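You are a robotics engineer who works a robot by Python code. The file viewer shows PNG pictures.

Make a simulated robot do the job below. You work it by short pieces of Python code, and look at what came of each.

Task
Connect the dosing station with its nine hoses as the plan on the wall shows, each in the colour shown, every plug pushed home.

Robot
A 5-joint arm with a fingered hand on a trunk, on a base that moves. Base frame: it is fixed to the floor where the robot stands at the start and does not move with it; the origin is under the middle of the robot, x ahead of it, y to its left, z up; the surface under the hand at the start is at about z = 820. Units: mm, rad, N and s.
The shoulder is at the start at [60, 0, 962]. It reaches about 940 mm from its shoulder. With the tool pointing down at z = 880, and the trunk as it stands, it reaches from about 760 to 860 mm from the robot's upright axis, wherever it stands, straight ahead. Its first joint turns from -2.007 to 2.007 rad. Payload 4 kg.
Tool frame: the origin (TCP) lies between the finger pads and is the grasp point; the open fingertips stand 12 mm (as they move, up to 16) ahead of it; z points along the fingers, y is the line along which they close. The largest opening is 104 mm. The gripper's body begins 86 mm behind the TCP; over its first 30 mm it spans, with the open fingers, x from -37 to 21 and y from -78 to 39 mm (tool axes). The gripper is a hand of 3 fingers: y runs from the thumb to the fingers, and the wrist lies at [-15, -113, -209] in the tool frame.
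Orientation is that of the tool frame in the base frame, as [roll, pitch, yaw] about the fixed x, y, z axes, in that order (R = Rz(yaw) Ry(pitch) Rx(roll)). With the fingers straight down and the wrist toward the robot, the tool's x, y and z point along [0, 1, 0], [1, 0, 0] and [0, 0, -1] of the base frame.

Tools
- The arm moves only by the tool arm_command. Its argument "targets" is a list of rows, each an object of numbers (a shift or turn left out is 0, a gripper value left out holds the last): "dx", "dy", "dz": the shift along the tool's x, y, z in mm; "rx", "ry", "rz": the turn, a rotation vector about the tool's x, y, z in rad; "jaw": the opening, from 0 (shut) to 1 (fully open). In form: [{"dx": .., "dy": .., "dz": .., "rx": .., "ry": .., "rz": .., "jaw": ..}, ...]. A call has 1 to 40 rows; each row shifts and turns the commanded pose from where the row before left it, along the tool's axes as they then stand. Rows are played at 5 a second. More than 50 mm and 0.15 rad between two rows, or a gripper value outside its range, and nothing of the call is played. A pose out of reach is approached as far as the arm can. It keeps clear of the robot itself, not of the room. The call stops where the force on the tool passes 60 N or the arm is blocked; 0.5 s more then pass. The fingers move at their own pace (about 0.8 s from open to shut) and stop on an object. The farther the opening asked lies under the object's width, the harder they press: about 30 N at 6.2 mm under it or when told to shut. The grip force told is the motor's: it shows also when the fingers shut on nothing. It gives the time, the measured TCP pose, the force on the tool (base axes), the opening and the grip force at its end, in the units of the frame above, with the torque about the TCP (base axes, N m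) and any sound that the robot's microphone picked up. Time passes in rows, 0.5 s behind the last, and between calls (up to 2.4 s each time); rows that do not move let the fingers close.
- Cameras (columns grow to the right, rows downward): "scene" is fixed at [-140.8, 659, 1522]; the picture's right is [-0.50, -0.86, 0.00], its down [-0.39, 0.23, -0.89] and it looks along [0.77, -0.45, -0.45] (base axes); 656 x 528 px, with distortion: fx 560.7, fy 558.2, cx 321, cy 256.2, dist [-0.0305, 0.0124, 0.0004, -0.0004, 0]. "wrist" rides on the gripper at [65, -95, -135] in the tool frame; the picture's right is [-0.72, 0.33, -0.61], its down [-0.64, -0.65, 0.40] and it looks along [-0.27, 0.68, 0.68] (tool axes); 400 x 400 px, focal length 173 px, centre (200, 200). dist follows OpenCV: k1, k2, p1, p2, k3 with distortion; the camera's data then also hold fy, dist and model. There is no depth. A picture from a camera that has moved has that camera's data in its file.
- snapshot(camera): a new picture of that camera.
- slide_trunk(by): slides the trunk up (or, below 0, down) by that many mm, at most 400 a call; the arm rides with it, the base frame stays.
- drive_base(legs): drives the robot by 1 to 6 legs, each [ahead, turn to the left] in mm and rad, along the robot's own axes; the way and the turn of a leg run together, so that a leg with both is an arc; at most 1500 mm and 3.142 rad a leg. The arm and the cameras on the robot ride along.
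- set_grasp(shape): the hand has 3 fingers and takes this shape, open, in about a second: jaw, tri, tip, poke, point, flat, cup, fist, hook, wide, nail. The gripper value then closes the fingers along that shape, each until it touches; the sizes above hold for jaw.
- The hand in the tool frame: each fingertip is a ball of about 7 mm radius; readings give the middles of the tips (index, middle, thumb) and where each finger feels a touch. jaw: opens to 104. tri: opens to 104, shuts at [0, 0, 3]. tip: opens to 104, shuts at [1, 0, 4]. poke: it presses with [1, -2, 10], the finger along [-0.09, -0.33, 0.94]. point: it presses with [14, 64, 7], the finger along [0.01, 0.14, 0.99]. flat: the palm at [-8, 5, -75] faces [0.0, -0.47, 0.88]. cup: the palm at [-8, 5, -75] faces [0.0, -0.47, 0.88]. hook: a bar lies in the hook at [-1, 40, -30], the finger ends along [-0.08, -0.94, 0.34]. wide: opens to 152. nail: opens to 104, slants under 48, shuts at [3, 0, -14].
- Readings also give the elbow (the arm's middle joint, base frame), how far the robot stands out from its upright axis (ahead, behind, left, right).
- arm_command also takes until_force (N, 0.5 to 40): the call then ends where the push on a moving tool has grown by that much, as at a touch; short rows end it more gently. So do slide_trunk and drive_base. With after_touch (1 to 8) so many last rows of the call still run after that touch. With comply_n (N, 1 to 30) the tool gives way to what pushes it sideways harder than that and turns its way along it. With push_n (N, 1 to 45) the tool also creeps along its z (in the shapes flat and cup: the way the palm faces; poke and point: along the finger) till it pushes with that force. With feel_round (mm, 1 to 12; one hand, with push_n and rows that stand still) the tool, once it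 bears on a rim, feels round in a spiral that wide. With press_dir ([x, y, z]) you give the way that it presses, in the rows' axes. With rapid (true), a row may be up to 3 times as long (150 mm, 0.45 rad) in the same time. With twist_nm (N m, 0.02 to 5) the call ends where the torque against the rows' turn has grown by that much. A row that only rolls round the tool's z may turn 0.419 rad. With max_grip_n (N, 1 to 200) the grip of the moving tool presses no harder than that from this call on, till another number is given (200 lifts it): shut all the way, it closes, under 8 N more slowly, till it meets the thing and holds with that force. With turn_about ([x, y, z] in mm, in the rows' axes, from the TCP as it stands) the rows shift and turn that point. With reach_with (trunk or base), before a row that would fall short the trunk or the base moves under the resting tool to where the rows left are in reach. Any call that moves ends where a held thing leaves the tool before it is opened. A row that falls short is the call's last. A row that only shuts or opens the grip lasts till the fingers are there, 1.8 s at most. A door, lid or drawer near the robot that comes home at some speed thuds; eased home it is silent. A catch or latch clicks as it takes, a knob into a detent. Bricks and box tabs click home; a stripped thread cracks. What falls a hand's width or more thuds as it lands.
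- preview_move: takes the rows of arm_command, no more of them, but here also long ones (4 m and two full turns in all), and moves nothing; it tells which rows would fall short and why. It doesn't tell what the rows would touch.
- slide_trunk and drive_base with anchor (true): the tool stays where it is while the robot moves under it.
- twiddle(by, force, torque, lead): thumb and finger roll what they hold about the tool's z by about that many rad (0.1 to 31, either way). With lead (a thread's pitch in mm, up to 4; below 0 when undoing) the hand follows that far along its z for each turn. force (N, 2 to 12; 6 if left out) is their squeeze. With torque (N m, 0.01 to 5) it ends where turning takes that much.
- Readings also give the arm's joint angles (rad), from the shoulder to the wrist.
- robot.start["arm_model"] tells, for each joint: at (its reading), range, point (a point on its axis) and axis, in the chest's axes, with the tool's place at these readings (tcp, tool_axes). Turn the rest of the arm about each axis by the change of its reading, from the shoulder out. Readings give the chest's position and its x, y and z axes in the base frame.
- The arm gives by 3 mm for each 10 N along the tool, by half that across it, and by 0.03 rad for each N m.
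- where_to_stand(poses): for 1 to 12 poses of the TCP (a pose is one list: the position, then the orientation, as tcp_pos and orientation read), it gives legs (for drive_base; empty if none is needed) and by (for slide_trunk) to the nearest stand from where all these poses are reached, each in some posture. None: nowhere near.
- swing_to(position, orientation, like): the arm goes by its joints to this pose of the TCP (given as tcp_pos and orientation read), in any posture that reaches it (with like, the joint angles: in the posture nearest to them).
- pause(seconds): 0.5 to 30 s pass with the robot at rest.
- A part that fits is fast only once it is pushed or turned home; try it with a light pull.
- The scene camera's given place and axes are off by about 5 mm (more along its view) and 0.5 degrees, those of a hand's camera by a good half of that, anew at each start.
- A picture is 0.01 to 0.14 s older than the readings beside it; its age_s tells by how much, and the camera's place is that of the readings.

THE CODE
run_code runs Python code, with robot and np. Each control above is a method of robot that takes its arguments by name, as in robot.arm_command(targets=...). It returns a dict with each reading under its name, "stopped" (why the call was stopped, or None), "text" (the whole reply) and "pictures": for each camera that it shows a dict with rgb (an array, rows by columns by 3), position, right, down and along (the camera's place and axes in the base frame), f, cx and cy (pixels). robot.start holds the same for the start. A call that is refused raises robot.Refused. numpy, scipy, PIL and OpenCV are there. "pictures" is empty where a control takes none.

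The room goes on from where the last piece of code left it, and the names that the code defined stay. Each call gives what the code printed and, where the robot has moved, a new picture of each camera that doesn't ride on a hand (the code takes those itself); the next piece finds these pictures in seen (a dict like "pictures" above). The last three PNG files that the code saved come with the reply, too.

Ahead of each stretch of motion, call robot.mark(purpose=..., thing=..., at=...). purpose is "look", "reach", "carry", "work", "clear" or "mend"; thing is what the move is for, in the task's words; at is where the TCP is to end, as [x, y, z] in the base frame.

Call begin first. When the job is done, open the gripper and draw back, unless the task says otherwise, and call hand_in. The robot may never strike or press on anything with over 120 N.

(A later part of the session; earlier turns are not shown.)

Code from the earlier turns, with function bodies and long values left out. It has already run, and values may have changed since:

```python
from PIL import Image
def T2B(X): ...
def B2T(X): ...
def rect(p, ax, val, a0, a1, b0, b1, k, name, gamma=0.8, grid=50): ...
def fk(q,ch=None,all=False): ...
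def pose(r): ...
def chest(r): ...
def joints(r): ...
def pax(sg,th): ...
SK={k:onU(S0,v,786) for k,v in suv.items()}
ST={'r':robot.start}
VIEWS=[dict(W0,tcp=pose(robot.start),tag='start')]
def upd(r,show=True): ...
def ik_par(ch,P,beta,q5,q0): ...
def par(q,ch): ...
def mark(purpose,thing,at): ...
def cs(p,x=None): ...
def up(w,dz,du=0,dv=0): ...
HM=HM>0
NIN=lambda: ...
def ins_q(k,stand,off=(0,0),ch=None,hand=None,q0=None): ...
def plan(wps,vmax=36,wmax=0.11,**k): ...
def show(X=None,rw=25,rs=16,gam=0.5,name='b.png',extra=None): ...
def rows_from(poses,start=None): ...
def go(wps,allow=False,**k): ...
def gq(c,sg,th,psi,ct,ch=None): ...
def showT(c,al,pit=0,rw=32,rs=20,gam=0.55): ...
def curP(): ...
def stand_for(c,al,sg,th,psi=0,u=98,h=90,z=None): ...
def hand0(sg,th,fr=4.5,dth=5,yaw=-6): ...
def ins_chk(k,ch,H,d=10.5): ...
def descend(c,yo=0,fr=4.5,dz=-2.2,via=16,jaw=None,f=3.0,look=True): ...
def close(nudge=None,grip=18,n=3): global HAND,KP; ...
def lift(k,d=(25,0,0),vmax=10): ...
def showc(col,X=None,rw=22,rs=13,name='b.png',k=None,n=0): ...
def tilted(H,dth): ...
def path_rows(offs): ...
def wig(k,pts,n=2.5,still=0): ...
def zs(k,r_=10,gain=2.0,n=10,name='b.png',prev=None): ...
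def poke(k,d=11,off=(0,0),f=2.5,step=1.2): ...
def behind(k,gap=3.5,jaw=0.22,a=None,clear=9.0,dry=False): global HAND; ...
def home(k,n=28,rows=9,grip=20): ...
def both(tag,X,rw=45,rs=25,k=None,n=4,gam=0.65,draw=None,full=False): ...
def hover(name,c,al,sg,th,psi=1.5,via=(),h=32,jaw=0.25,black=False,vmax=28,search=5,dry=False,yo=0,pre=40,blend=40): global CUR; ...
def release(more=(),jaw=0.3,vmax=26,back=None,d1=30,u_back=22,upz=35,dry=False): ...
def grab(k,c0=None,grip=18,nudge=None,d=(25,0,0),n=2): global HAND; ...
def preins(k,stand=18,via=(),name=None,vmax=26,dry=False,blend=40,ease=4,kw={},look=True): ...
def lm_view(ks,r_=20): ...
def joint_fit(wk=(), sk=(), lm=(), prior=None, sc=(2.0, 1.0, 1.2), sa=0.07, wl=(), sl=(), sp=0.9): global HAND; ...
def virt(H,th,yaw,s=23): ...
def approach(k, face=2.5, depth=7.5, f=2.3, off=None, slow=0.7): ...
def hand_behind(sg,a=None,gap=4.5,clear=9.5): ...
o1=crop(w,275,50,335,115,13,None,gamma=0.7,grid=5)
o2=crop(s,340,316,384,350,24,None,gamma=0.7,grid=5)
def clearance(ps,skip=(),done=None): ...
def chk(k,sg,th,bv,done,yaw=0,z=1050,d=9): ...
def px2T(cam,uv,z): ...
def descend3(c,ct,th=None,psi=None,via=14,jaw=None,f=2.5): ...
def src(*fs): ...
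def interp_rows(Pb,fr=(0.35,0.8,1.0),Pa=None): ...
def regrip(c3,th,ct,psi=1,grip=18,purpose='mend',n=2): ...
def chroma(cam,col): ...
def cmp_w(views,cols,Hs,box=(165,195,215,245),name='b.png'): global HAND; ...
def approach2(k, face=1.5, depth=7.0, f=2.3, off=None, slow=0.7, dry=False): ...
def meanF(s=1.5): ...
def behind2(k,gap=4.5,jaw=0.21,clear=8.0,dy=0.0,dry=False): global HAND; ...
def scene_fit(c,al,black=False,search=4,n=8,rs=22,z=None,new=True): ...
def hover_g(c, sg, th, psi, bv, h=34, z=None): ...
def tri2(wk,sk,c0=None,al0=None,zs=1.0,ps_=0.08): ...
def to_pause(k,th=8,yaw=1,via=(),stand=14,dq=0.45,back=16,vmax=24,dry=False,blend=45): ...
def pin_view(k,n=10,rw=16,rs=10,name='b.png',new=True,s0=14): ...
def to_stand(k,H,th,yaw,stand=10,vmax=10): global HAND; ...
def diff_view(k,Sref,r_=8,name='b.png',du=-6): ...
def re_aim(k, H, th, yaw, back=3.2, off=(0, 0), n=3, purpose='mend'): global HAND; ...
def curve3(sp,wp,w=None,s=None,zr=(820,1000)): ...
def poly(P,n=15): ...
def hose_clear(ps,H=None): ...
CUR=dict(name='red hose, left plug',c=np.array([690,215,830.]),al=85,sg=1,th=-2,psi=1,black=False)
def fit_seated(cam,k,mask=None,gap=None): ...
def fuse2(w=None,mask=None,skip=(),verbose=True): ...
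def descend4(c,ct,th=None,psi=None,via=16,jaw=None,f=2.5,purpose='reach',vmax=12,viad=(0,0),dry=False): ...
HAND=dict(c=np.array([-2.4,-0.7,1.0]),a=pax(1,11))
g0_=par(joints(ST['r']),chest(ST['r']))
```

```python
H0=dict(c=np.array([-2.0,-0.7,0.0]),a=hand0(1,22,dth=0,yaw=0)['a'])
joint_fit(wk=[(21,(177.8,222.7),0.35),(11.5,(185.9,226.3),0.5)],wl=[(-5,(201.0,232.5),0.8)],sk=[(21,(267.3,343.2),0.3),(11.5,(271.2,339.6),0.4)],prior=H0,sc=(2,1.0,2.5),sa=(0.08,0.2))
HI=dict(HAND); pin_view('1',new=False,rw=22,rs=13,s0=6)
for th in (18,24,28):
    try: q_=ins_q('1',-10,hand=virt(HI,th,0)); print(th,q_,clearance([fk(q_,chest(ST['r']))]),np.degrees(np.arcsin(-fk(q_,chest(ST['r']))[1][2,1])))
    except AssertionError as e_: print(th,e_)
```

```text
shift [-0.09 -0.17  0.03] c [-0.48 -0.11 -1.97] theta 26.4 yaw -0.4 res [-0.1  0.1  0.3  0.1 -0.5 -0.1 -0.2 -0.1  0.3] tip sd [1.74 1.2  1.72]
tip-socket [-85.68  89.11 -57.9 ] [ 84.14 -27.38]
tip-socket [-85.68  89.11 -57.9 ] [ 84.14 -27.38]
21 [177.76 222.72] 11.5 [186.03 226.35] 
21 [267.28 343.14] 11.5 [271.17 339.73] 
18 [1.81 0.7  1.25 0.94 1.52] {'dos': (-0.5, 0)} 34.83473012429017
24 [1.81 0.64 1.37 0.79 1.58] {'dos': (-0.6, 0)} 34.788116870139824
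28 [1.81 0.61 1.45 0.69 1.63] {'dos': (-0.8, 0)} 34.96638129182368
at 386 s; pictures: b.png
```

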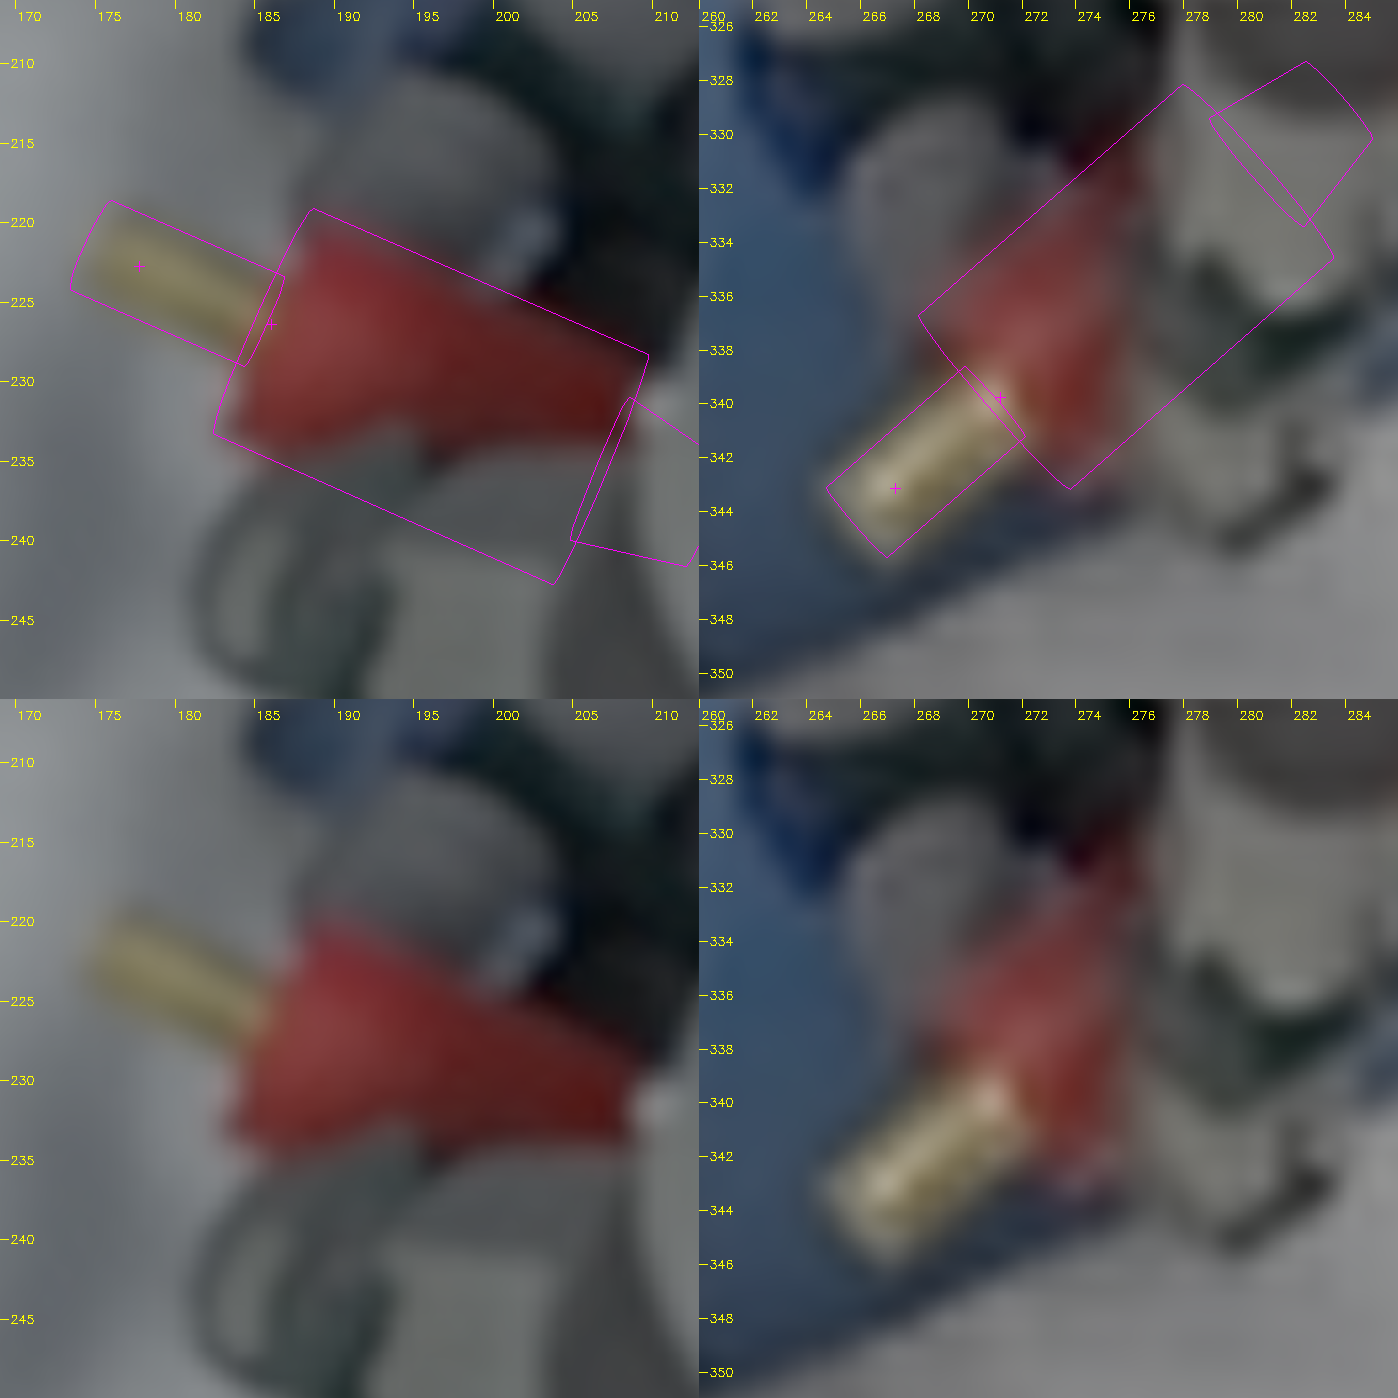

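```python
def wp2(u,v,z,g,fb,f5):
    g0=par(joints(ST['r']),chest(ST['r'])); return np.r_[T2B([u,v,z]),g0[3]+(g[3]-g0[3])*fb,g0[4]+(g[4]-g0[4])*f5]
def trace(ps):
    print(np.array([np.r_[B2T(p),np.degrees([np.arctan2(*B2T(R@HAND['a'])[[1,0]]),np.arcsin((R@HAND['a'])[2])])] for p,R in ps]).round(0).astype(int).tolist())
ch_=chest(ST['r']); g_=par(ins_q('1',20,hand=virt(HI,23,0)),ch_); print(B2T(g_[:3]),g_[3:],par(joints(ST['r']),ch_)[3:])
wp_=[wp2(684,172,965,g_,0.15,0.3),wp2(700,135,982,g_,0.6,0.8),g_]; qs_,ps_=plan(wp_,vmax=20,ease=3); trace(ps_); print(clearance(ps_))
```

```text
[723.58 122.35 965.17] [2.81 1.56] [ 2.48 -0.03]
[[682, 188, 919, 83, -27], [682, 186, 925, 80, -25], [682, 183, 934, 76, -21], [683, 179, 945, 70, -18], [684, 175, 953, 65, -15], [685, 171, 960, 60, -12], [687, 166, 965, 55, -9], [689, 161, 969, 50, -6], [691, 157, 972, 44, -4], [693, 152, 974, 39, -2], [695, 147, 976, 33, -1], [698, 142, 977, 27, 0], [701, 137, 978, 22, 1], [706, 133, 977, 16, 1], [712, 129, 974, 11, 0], [718, 125, 969, 6, -1], [722, 123, 966, 3, -2], [724, 122, 965, 2, -3]]
{}
at 386 s; pictures: none, as the robot has not moved
```

```python
wp_=[wp2(684,172,962,g_,0.65,0.28),wp2(700,135,980,g_,1.15,0.75),g_]; qs_,ps_=plan(wp_,vmax=20,ease=3); trace(ps_); print(clearance(ps_))
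mark('carry','red hose, left plug to IN 1',g_[:3]); r=go(wp_,vmax=20,ease=3,kw=dict(max_grip_n=17))
both('pin 1',T2B(SK['1']),n=6,full=True); fuse2(); pin_view('1',new=False,rw=26,rs=14,s0=18)
```

```text
[[682, 188, 919, 83, -27], [682, 186, 924, 81, -25], [682, 183, 933, 78, -22], [683, 179, 943, 73, -19], [684, 175, 951, 69, -17], [685, 171, 957, 64, -15], [687, 166, 962, 58, -13], [689, 161, 966, 53, -12], [691, 156, 970, 47, -10], [693, 151, 972, 41, -9], [696, 146, 974, 35, -8], [699, 141, 976, 29, -8], [703, 136, 976, 23, -7], [707, 132, 975, 17, -6], [713, 128, 972, 11, -5], [719, 125, 968, 6, -4], [722, 123, 966, 3, -3], [724, 122, 965, 2, -3]]
{}
18 rows max 10.5 0.118 every row is in reach
t 389.9 stop None tcpT [724.17 122.55 965.  ] F_T [ 0.11  0.08 -1.  ] Tq [ 0.01 -0.01  0.01] w 13.6 gf 12.1 tips [[5.4, 12.7, 3.0], [-10.7, 8.8, 2.7], [-0.8, -12.7, 1.9]] q [1.82 0.57 1.49 0.76 1.56] base [103.78 188.64] 89.9 cz 1049.3 {'touch': [[6.2, 9.6, 2.5], [-9.3, 5.2, -0.3], [0.7, -8.2, 0.3]], "joints allow a turn about the tool's z of": [0.175, -0.175]}
  err [ 0.6   0.2  -0.17] [1.1 2.5 2.5]
fuse ['1', '2', 'WATER', 'A', 'B', 'C'] shift [ 0.05 -0.82 -0.29] res/sg [ 0.5 -1.2 -0.3  0.3 -0.2  0.2  0.1 -0.6  0.1 -0.1 -0.1  2.9] vs reading [-0.09 -1.06 -1.04] []
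tip-socket [-19.5   -0.61  -1.43] [ 1.96 -2.77]
21 [177.76 222.72] 11.5 [186.03 226.35] 
21 [284.07 290.25] 11.5 [287.05 291.86]
at 391 s; pictures: scene, a.png, b.png
```

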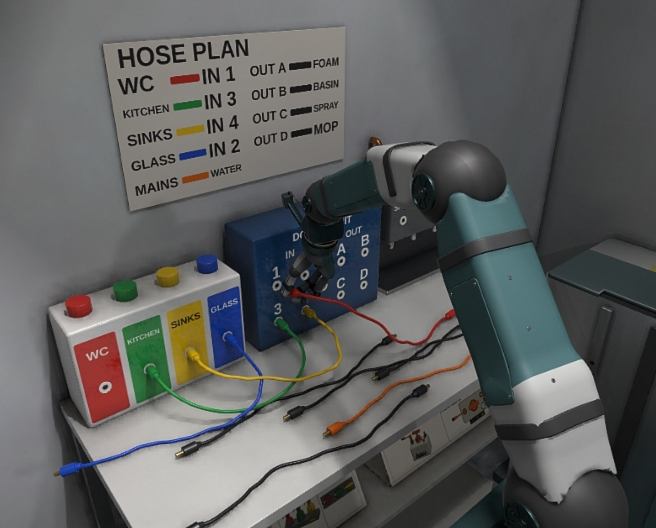

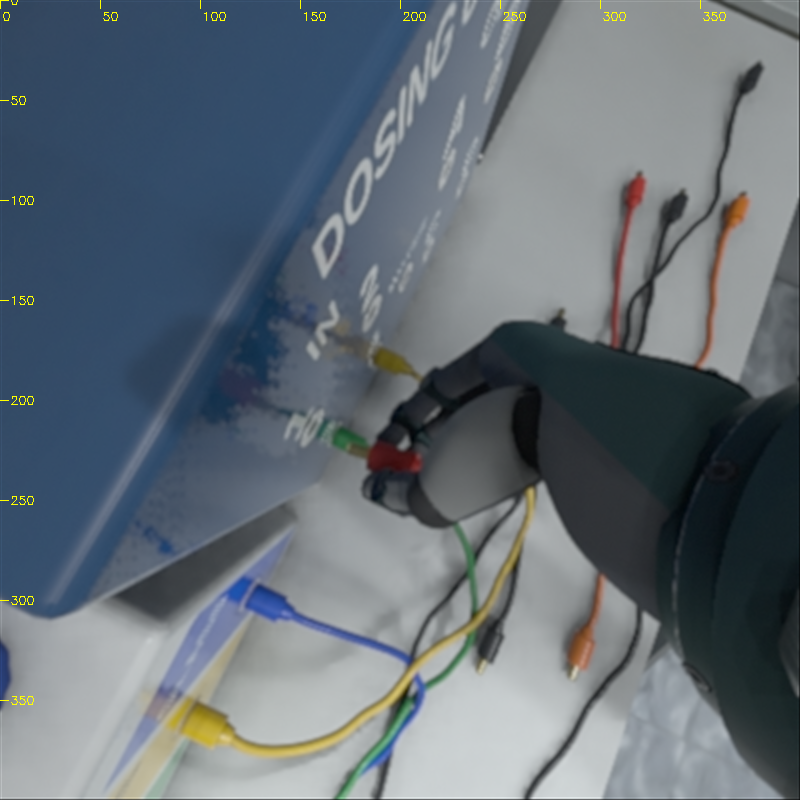

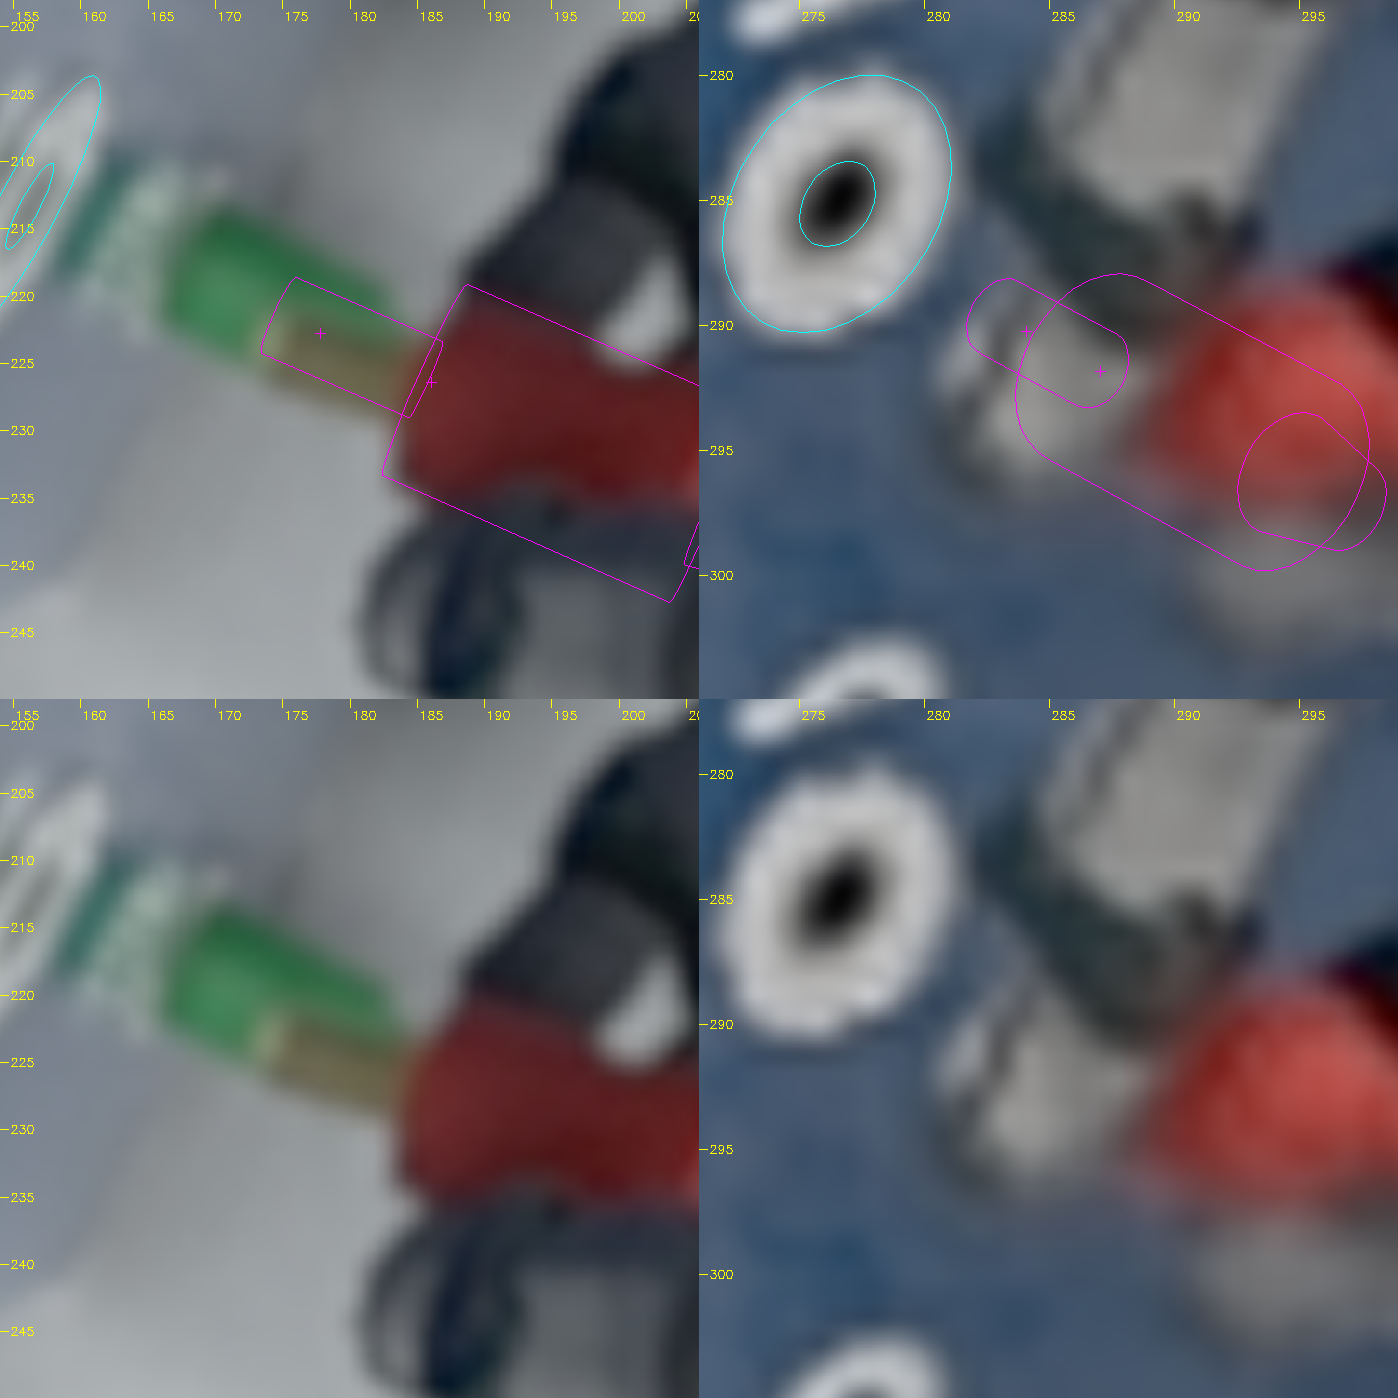

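```python
both('pin 1b',T2B(SK['1']),n=8,full=True); fuse2(); pin_view('1',new=False,rw=24,rs=15,s0=2)
```

```text
fuse ['1', '2', 'WATER', 'A', 'B', 'C'] shift [ 0.03 -0.86 -0.34] res/sg [ 0.6 -1.3 -0.3  0.7 -0.1 -0.2  0.2 -0.7  0.1 -0.1 -0.7  3.2] vs reading [-0.13 -1.1  -1.09] []
tip-socket [-19.53  -0.65  -1.47] [ 1.97 -2.76]
21 [177.76 222.72] 11.5 [186.03 226.35] 
21 [284.1  290.27] 11.5 [287.08 291.88]
at 392 s; pictures: a.png, b.png
```

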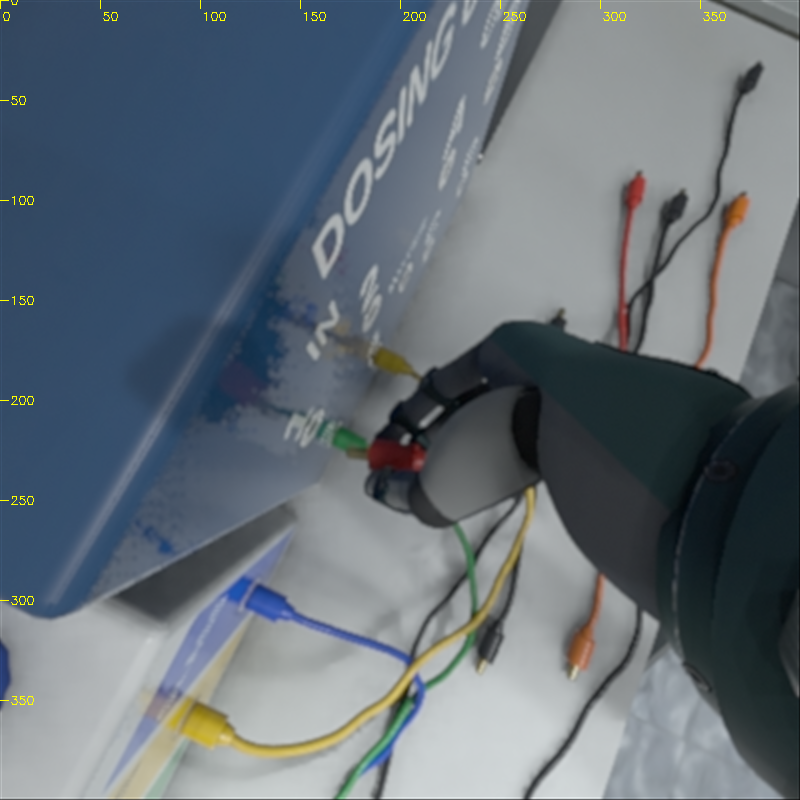

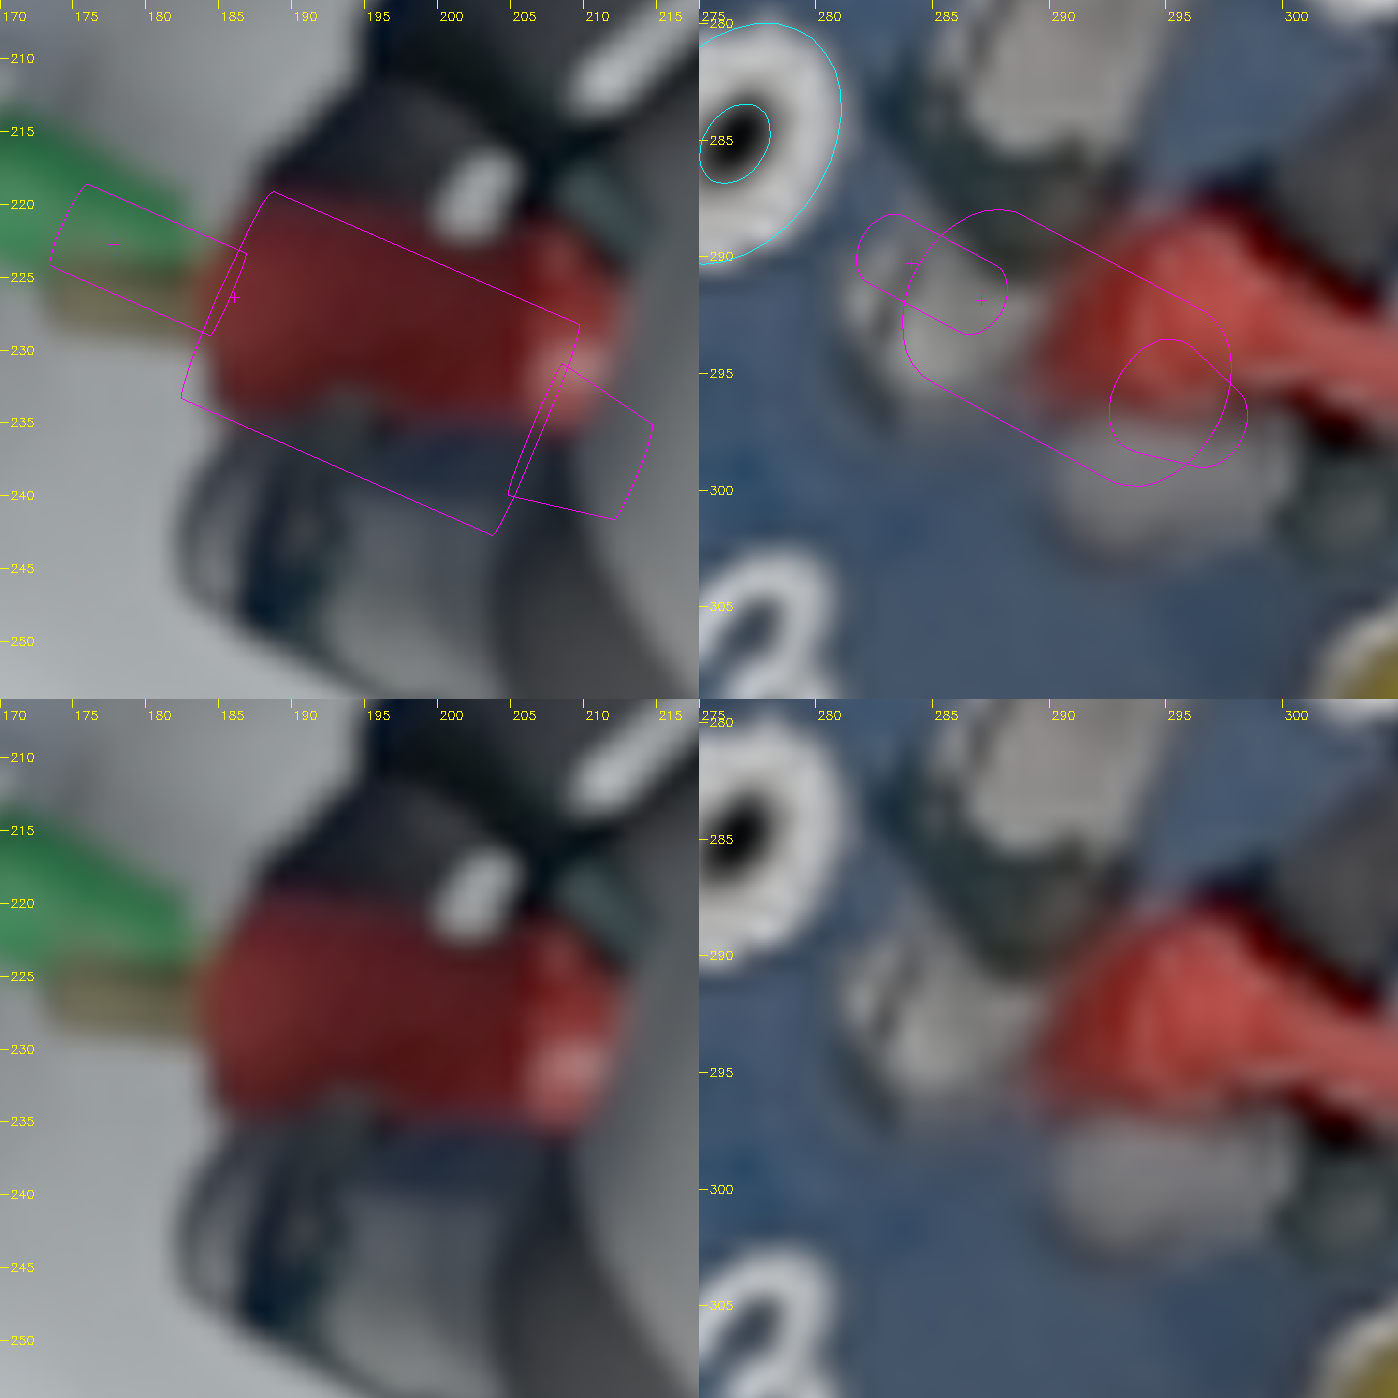

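```python
ch_=chest(ST['r']); q_,e_,al_=gq(np.array([682,197,835.0]),1,0,1,np.array([-2.3,-0.5,3.0]),ch_); g_=par(q_,ch_); print(B2T(g_[:3]),al_)
wp_=[wp2(695,140,965,g_,0.1,0.35),wp2(682,185,925,g_,0.8,0.9),up(g_,25),g_]; qs_,ps_=plan(wp_,vmax=24,ease=3,blend=25); print(clearance(ps_),hose_clear(ps_))
mark('mend','red hose, left plug: lay down to grip anew',g_[:3]); r=go(wp_,vmax=24,ease=3,blend=25,kw=dict(max_grip_n=9))
both('laid',T2B([682,197,835.]),n=3,full=True,rw=30,rs=18)
```

```text
[682.69 199.24 838.01] 83.84683187393703
{'plug GLASS': (22.3, 6)} {'blue': (24.8, 11), 'green': (30.2, 10), 'yellow': (15.6, 10)}
20 rows max 22.7 0.116 every row is in reach
t 396.7 stop None tcpT [684.16 200.09 837.6 ] F_T [0.46 0.33 0.  ] Tq [-0.03  0.01 -0.03] w 9.8 gf 6.8 tips [[5.4, 12.7, 3.0], [-11.3, 8.2, 2.8], [0.6, -13.2, 2.7]] q [ 1.68  0.61  1.89 -0.02  0.01] base [103.78 188.64] 89.9 cz 1049.3 {'touch': [[5.2, 8.0, 4.0], [-7.6, 4.8, -1.1], [1.6, -6.7, 1.6]], "joints allow a turn about the tool's z of": [0.0, 0.0]}
  err [ 1.47  0.85 -0.41] [ 2.8 -2.5 -2. ]
at 397 s; pictures: scene, b.png, a.png
```

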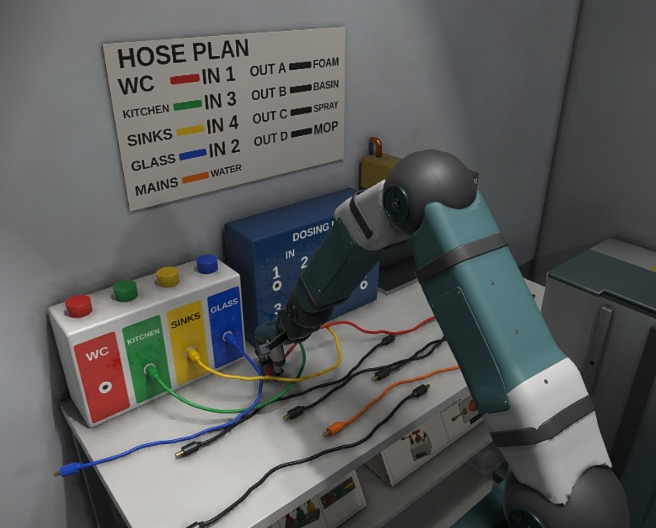

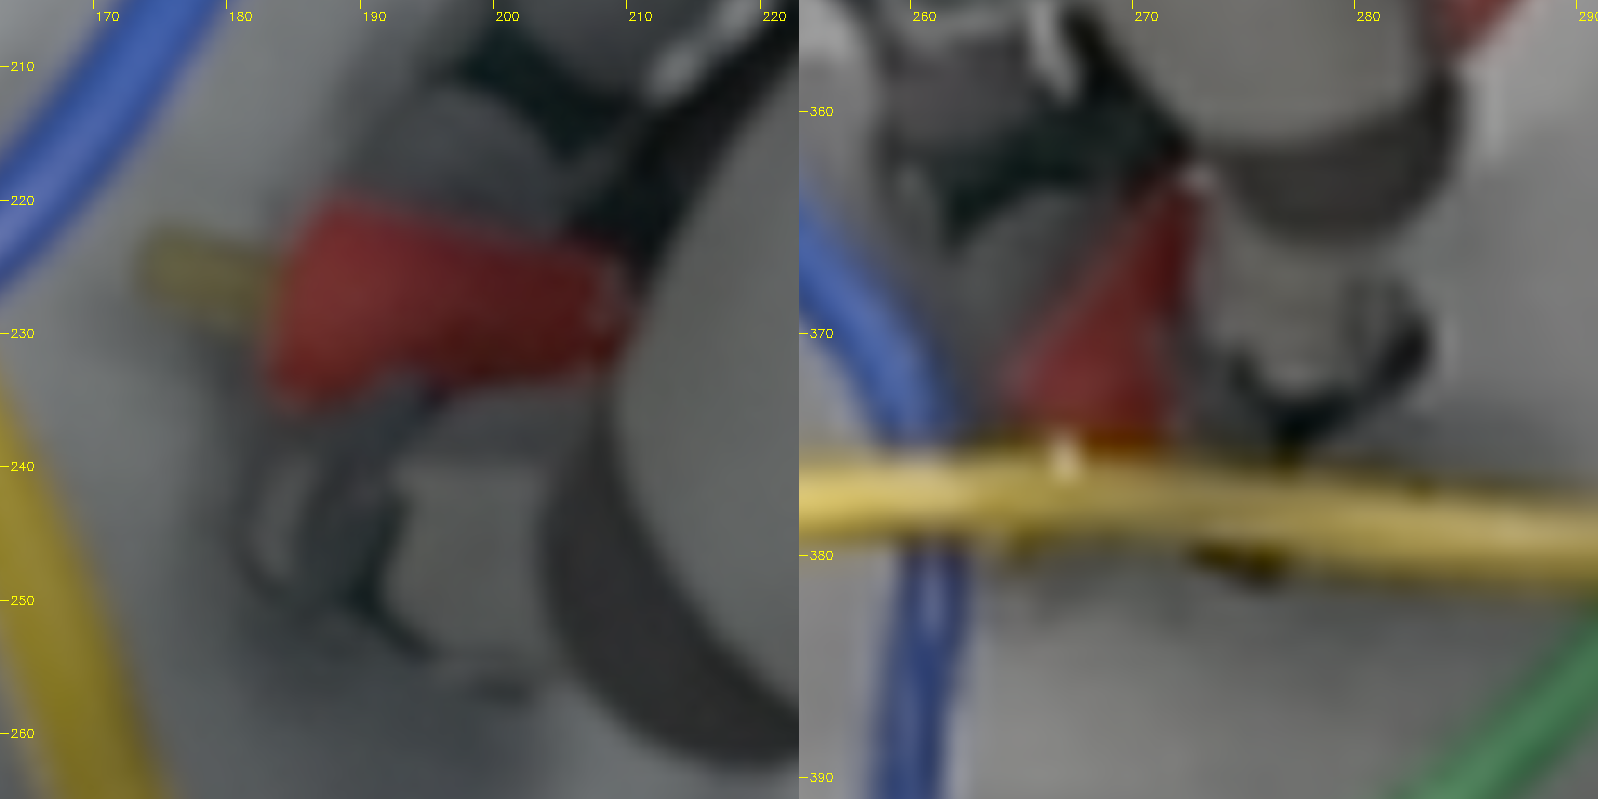

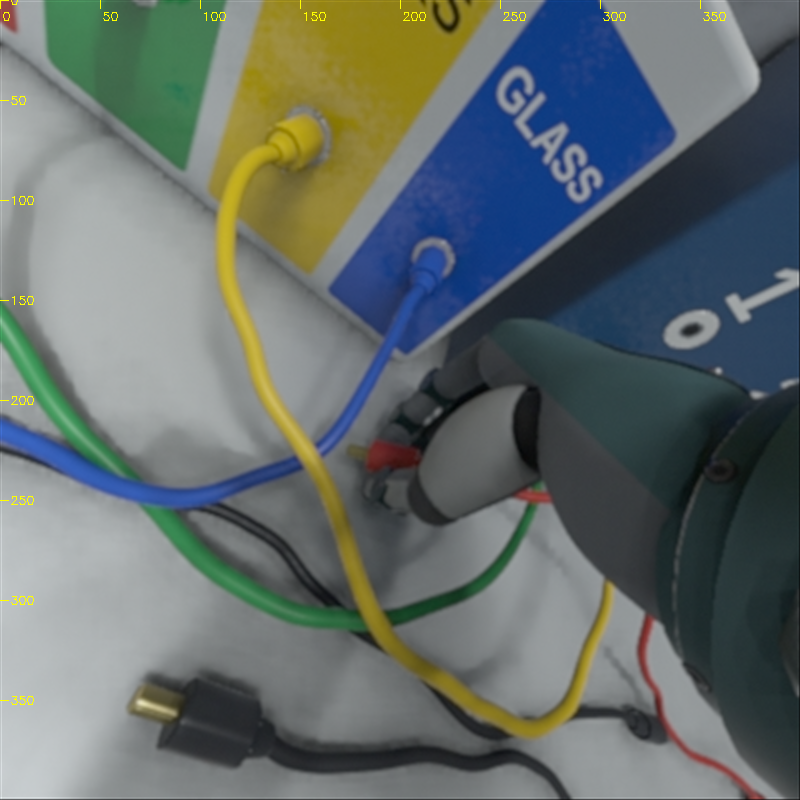

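```python
r=upd(robot.arm_command(targets=[dict(jaw=0.25),{},{}]))
both('laid2',T2B([684,202,831.]),n=8,full=True,rw=30,rs=18); fuse2(mask=HM)
```

```text
t 398.0 stop None tcpT [684.15 199.99 837.7 ] F_T [0.24 0.27 0.  ] Tq [-0.04  0.02  0.01] w 25.8 gf 0.1 tips [[6.2, 20.3, 4.6], [-11.1, 20.8, 3.0], [-0.9, -21.2, 3.4]] q [ 1.68  0.61  1.89 -0.02  0.01] base [103.78 188.64] 89.9 cz 1049.3 {'mean force': [-0.01, -0.01, -0.08], "joints allow a turn about the tool's z of": [0.0, 0.0]}
fuse ['1', 'GLASS', 'SINKS'] shift [0.1  0.05 0.91] res/sg [ 0.1 -0.  -0.   0.4  0.2 -0.6] vs reading [-0.01 -0.28  1.25] [('GLASS', [0.1, -0.8], 6.9), ('SINKS', [-0.0, -1.2], 12.6)]
at 398 s; pictures: scene, b.png, a.png
```

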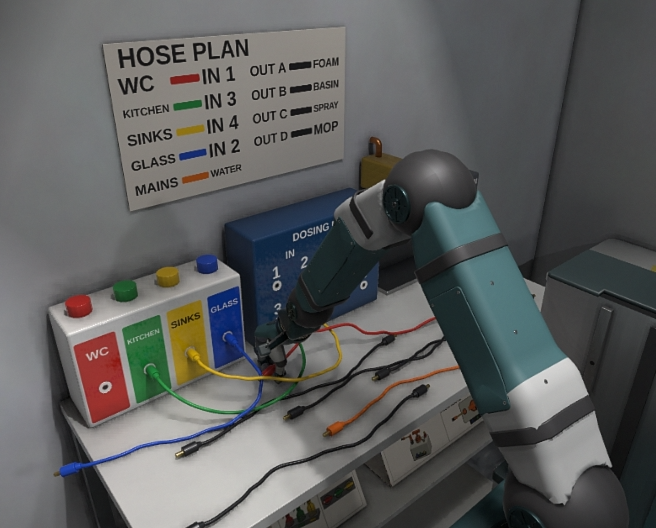

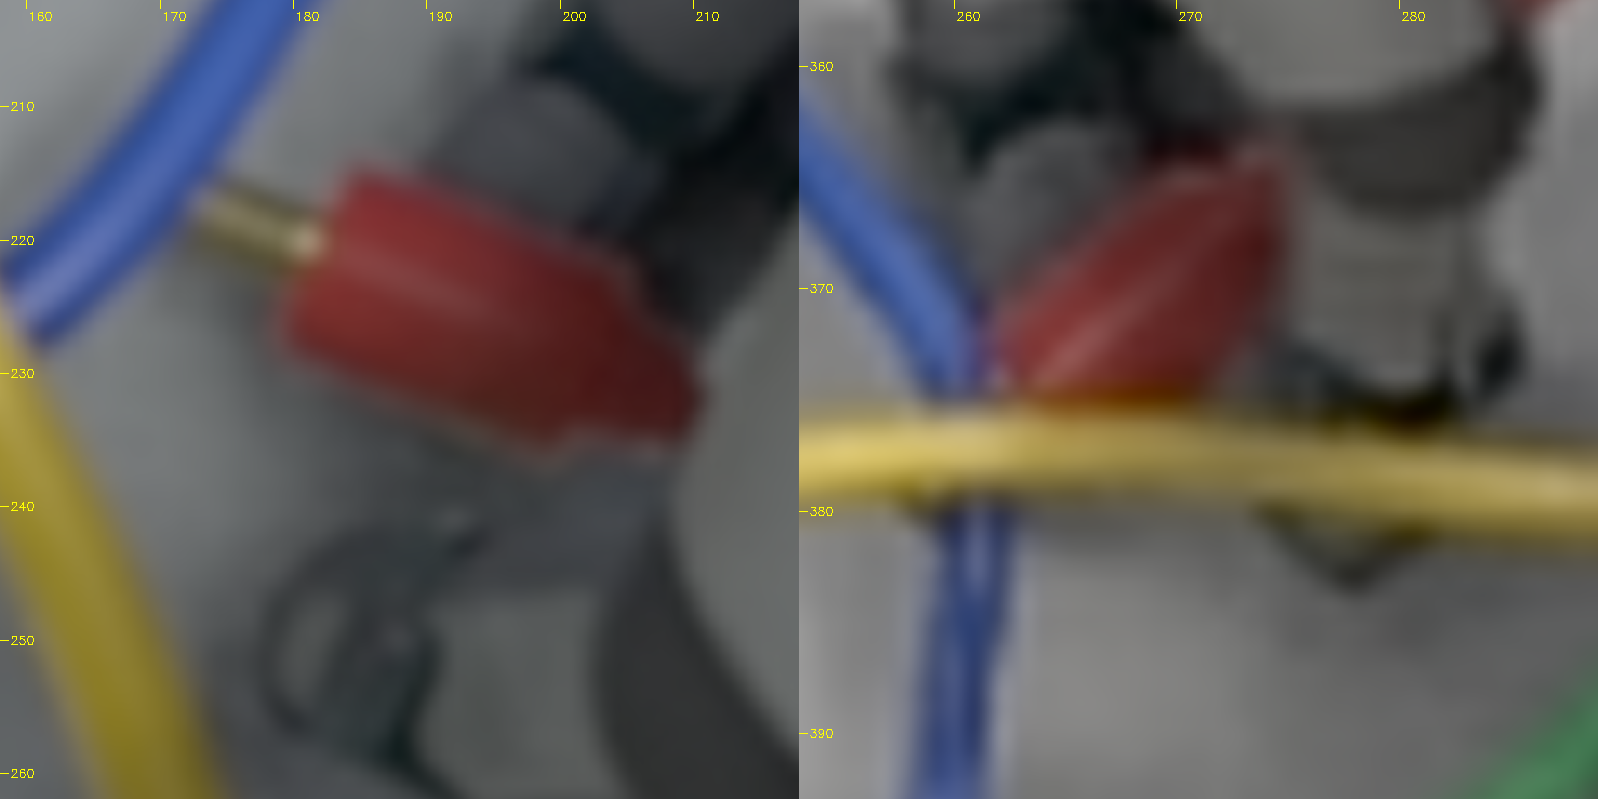

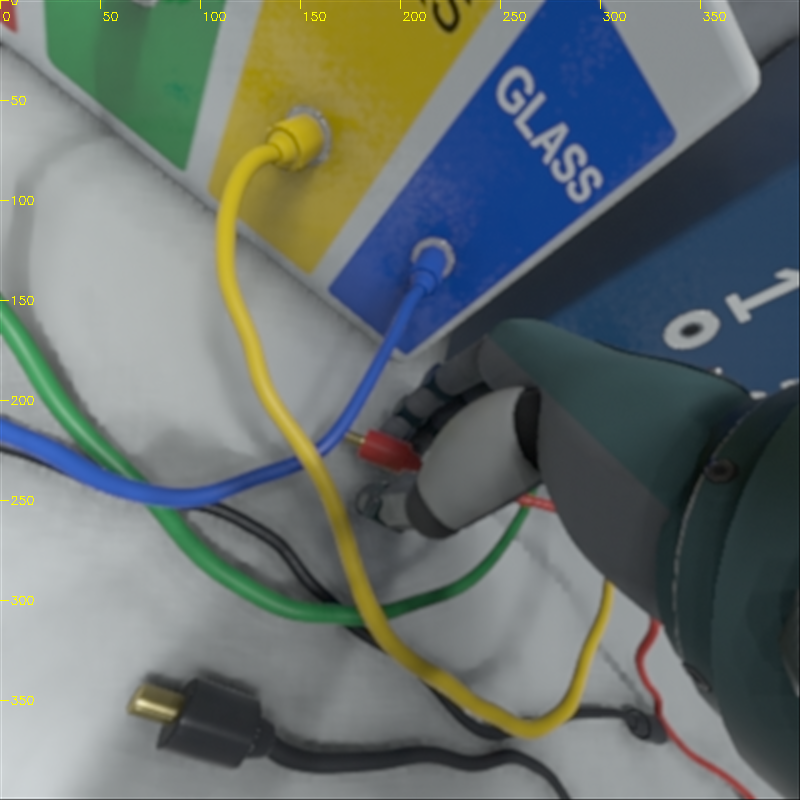

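```python
c_,al_,pit_=tri2([(11.5,(181.6,220.9),0.5),(-11.5,(202.0,229.0),0.6),(17,(176.3,218.6),0.6)],[(21,(259.5,378.7),0.8),(0,(268.6,370.8),0.7)],c0=[688,205,834],al0=85,zs=6,ps_=0.6)
p,R=curP(); print(R.T@(T2B(c_)-p))
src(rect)
```

```text
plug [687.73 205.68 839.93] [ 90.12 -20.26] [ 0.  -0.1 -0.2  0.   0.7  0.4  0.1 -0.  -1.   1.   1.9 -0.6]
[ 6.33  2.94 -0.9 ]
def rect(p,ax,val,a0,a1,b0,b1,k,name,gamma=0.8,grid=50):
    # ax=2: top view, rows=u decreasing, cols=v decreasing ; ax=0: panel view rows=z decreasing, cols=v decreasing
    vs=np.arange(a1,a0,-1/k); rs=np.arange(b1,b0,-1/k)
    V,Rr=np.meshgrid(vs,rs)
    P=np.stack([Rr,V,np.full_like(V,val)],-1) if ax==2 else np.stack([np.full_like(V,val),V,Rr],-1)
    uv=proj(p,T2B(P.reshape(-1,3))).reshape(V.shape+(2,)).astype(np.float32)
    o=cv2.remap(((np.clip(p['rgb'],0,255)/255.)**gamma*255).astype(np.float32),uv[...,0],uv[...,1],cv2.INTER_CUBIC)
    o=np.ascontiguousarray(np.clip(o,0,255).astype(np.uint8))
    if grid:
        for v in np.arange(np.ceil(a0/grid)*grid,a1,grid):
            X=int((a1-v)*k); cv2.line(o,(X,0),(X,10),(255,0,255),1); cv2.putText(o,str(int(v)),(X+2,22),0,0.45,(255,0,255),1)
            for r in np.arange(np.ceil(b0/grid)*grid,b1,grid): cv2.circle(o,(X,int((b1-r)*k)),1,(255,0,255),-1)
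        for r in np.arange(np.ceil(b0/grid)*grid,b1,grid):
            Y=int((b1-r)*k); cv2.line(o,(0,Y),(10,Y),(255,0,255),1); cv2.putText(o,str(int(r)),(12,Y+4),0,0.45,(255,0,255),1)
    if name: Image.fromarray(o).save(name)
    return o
at 398 s; pictures: b.png
```

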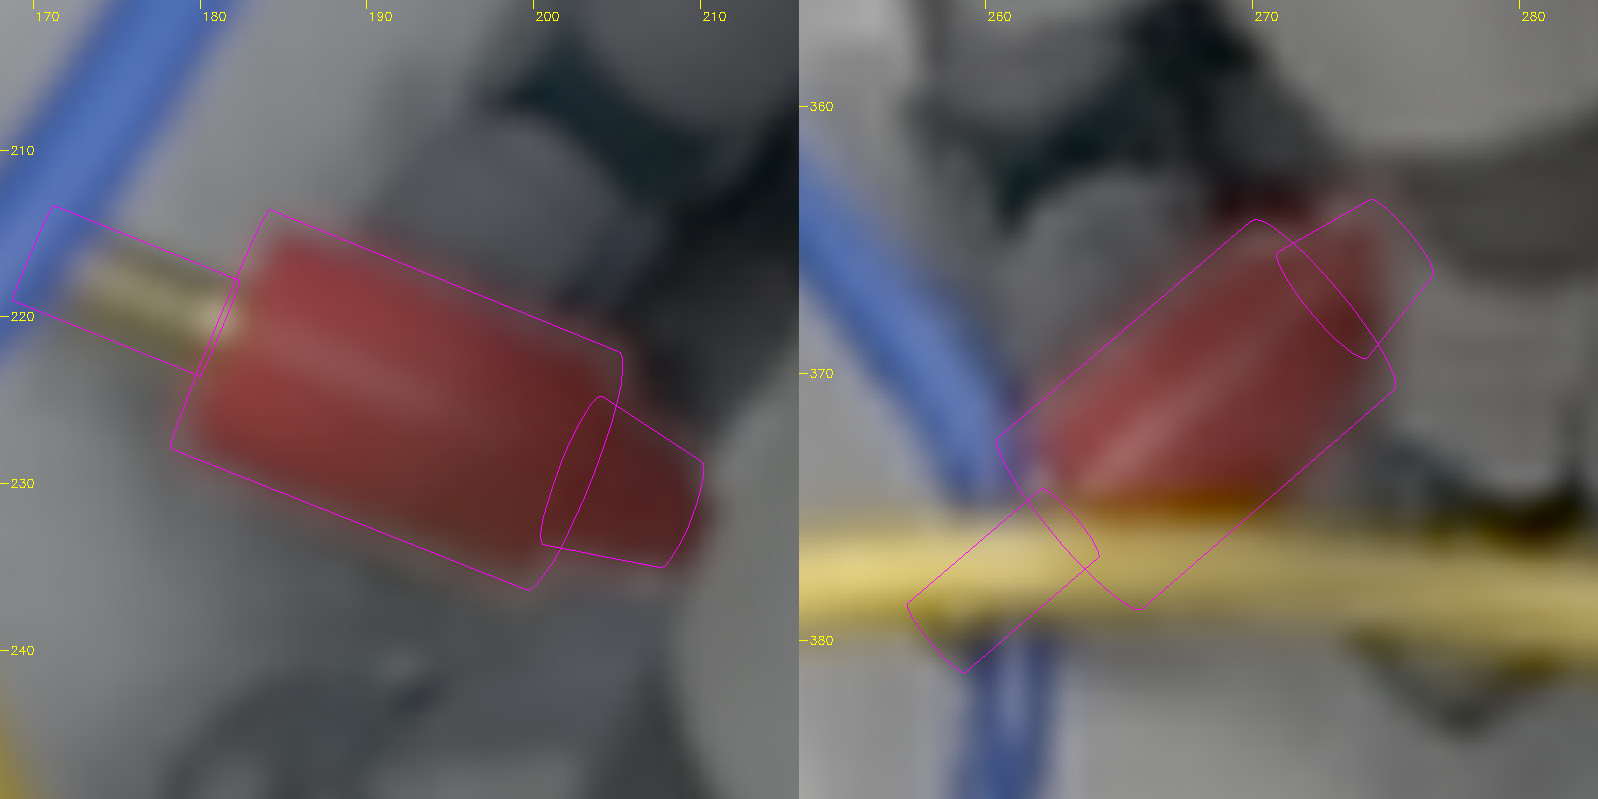

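```python
S_=VIEWS[[i for i,w_ in enumerate(VIEWS) if w_.get('tag')=='fell'][0]]['scene']
o1=rect(cs(S_),2,824,-420,360,420,780,2.0,None); o2=rect(cs(ST['S']),2,824,-420,360,420,780,2.0,None); Image.fromarray(np.vstack([o1,o2])).save('b.png')
```

```text
Traceback (most recent call last):
  File "code266", line 1, in <module>
    S_=VIEWS[[i for i,w_ in enumerate(VIEWS) if w_.get('tag')=='fell'][0]]['scene']
       ~~~~~~~~~~~~~~~~~~~~~~~~~~~~~~~~~~~~~~~~~~~~~~~~~~~~~~~~~~~~~~~~~~~^^^^^^^^^
KeyError: 'scene'
at 398 s; pictures: none, as the robot has not moved
```

```python
S_=[w_ for w_ in VIEWS if w_.get('tag')=='fell'][-1]['scene']
o1=rect(cs(S_),2,824,-420,360,420,780,2.0,None); o2=rect(cs(ST['S']),2,824,-420,360,420,780,2.0,None); Image.fromarray(np.vstack([o1,o2])).save('b.png')
```

```text
at 398 s; pictures: b.png
```

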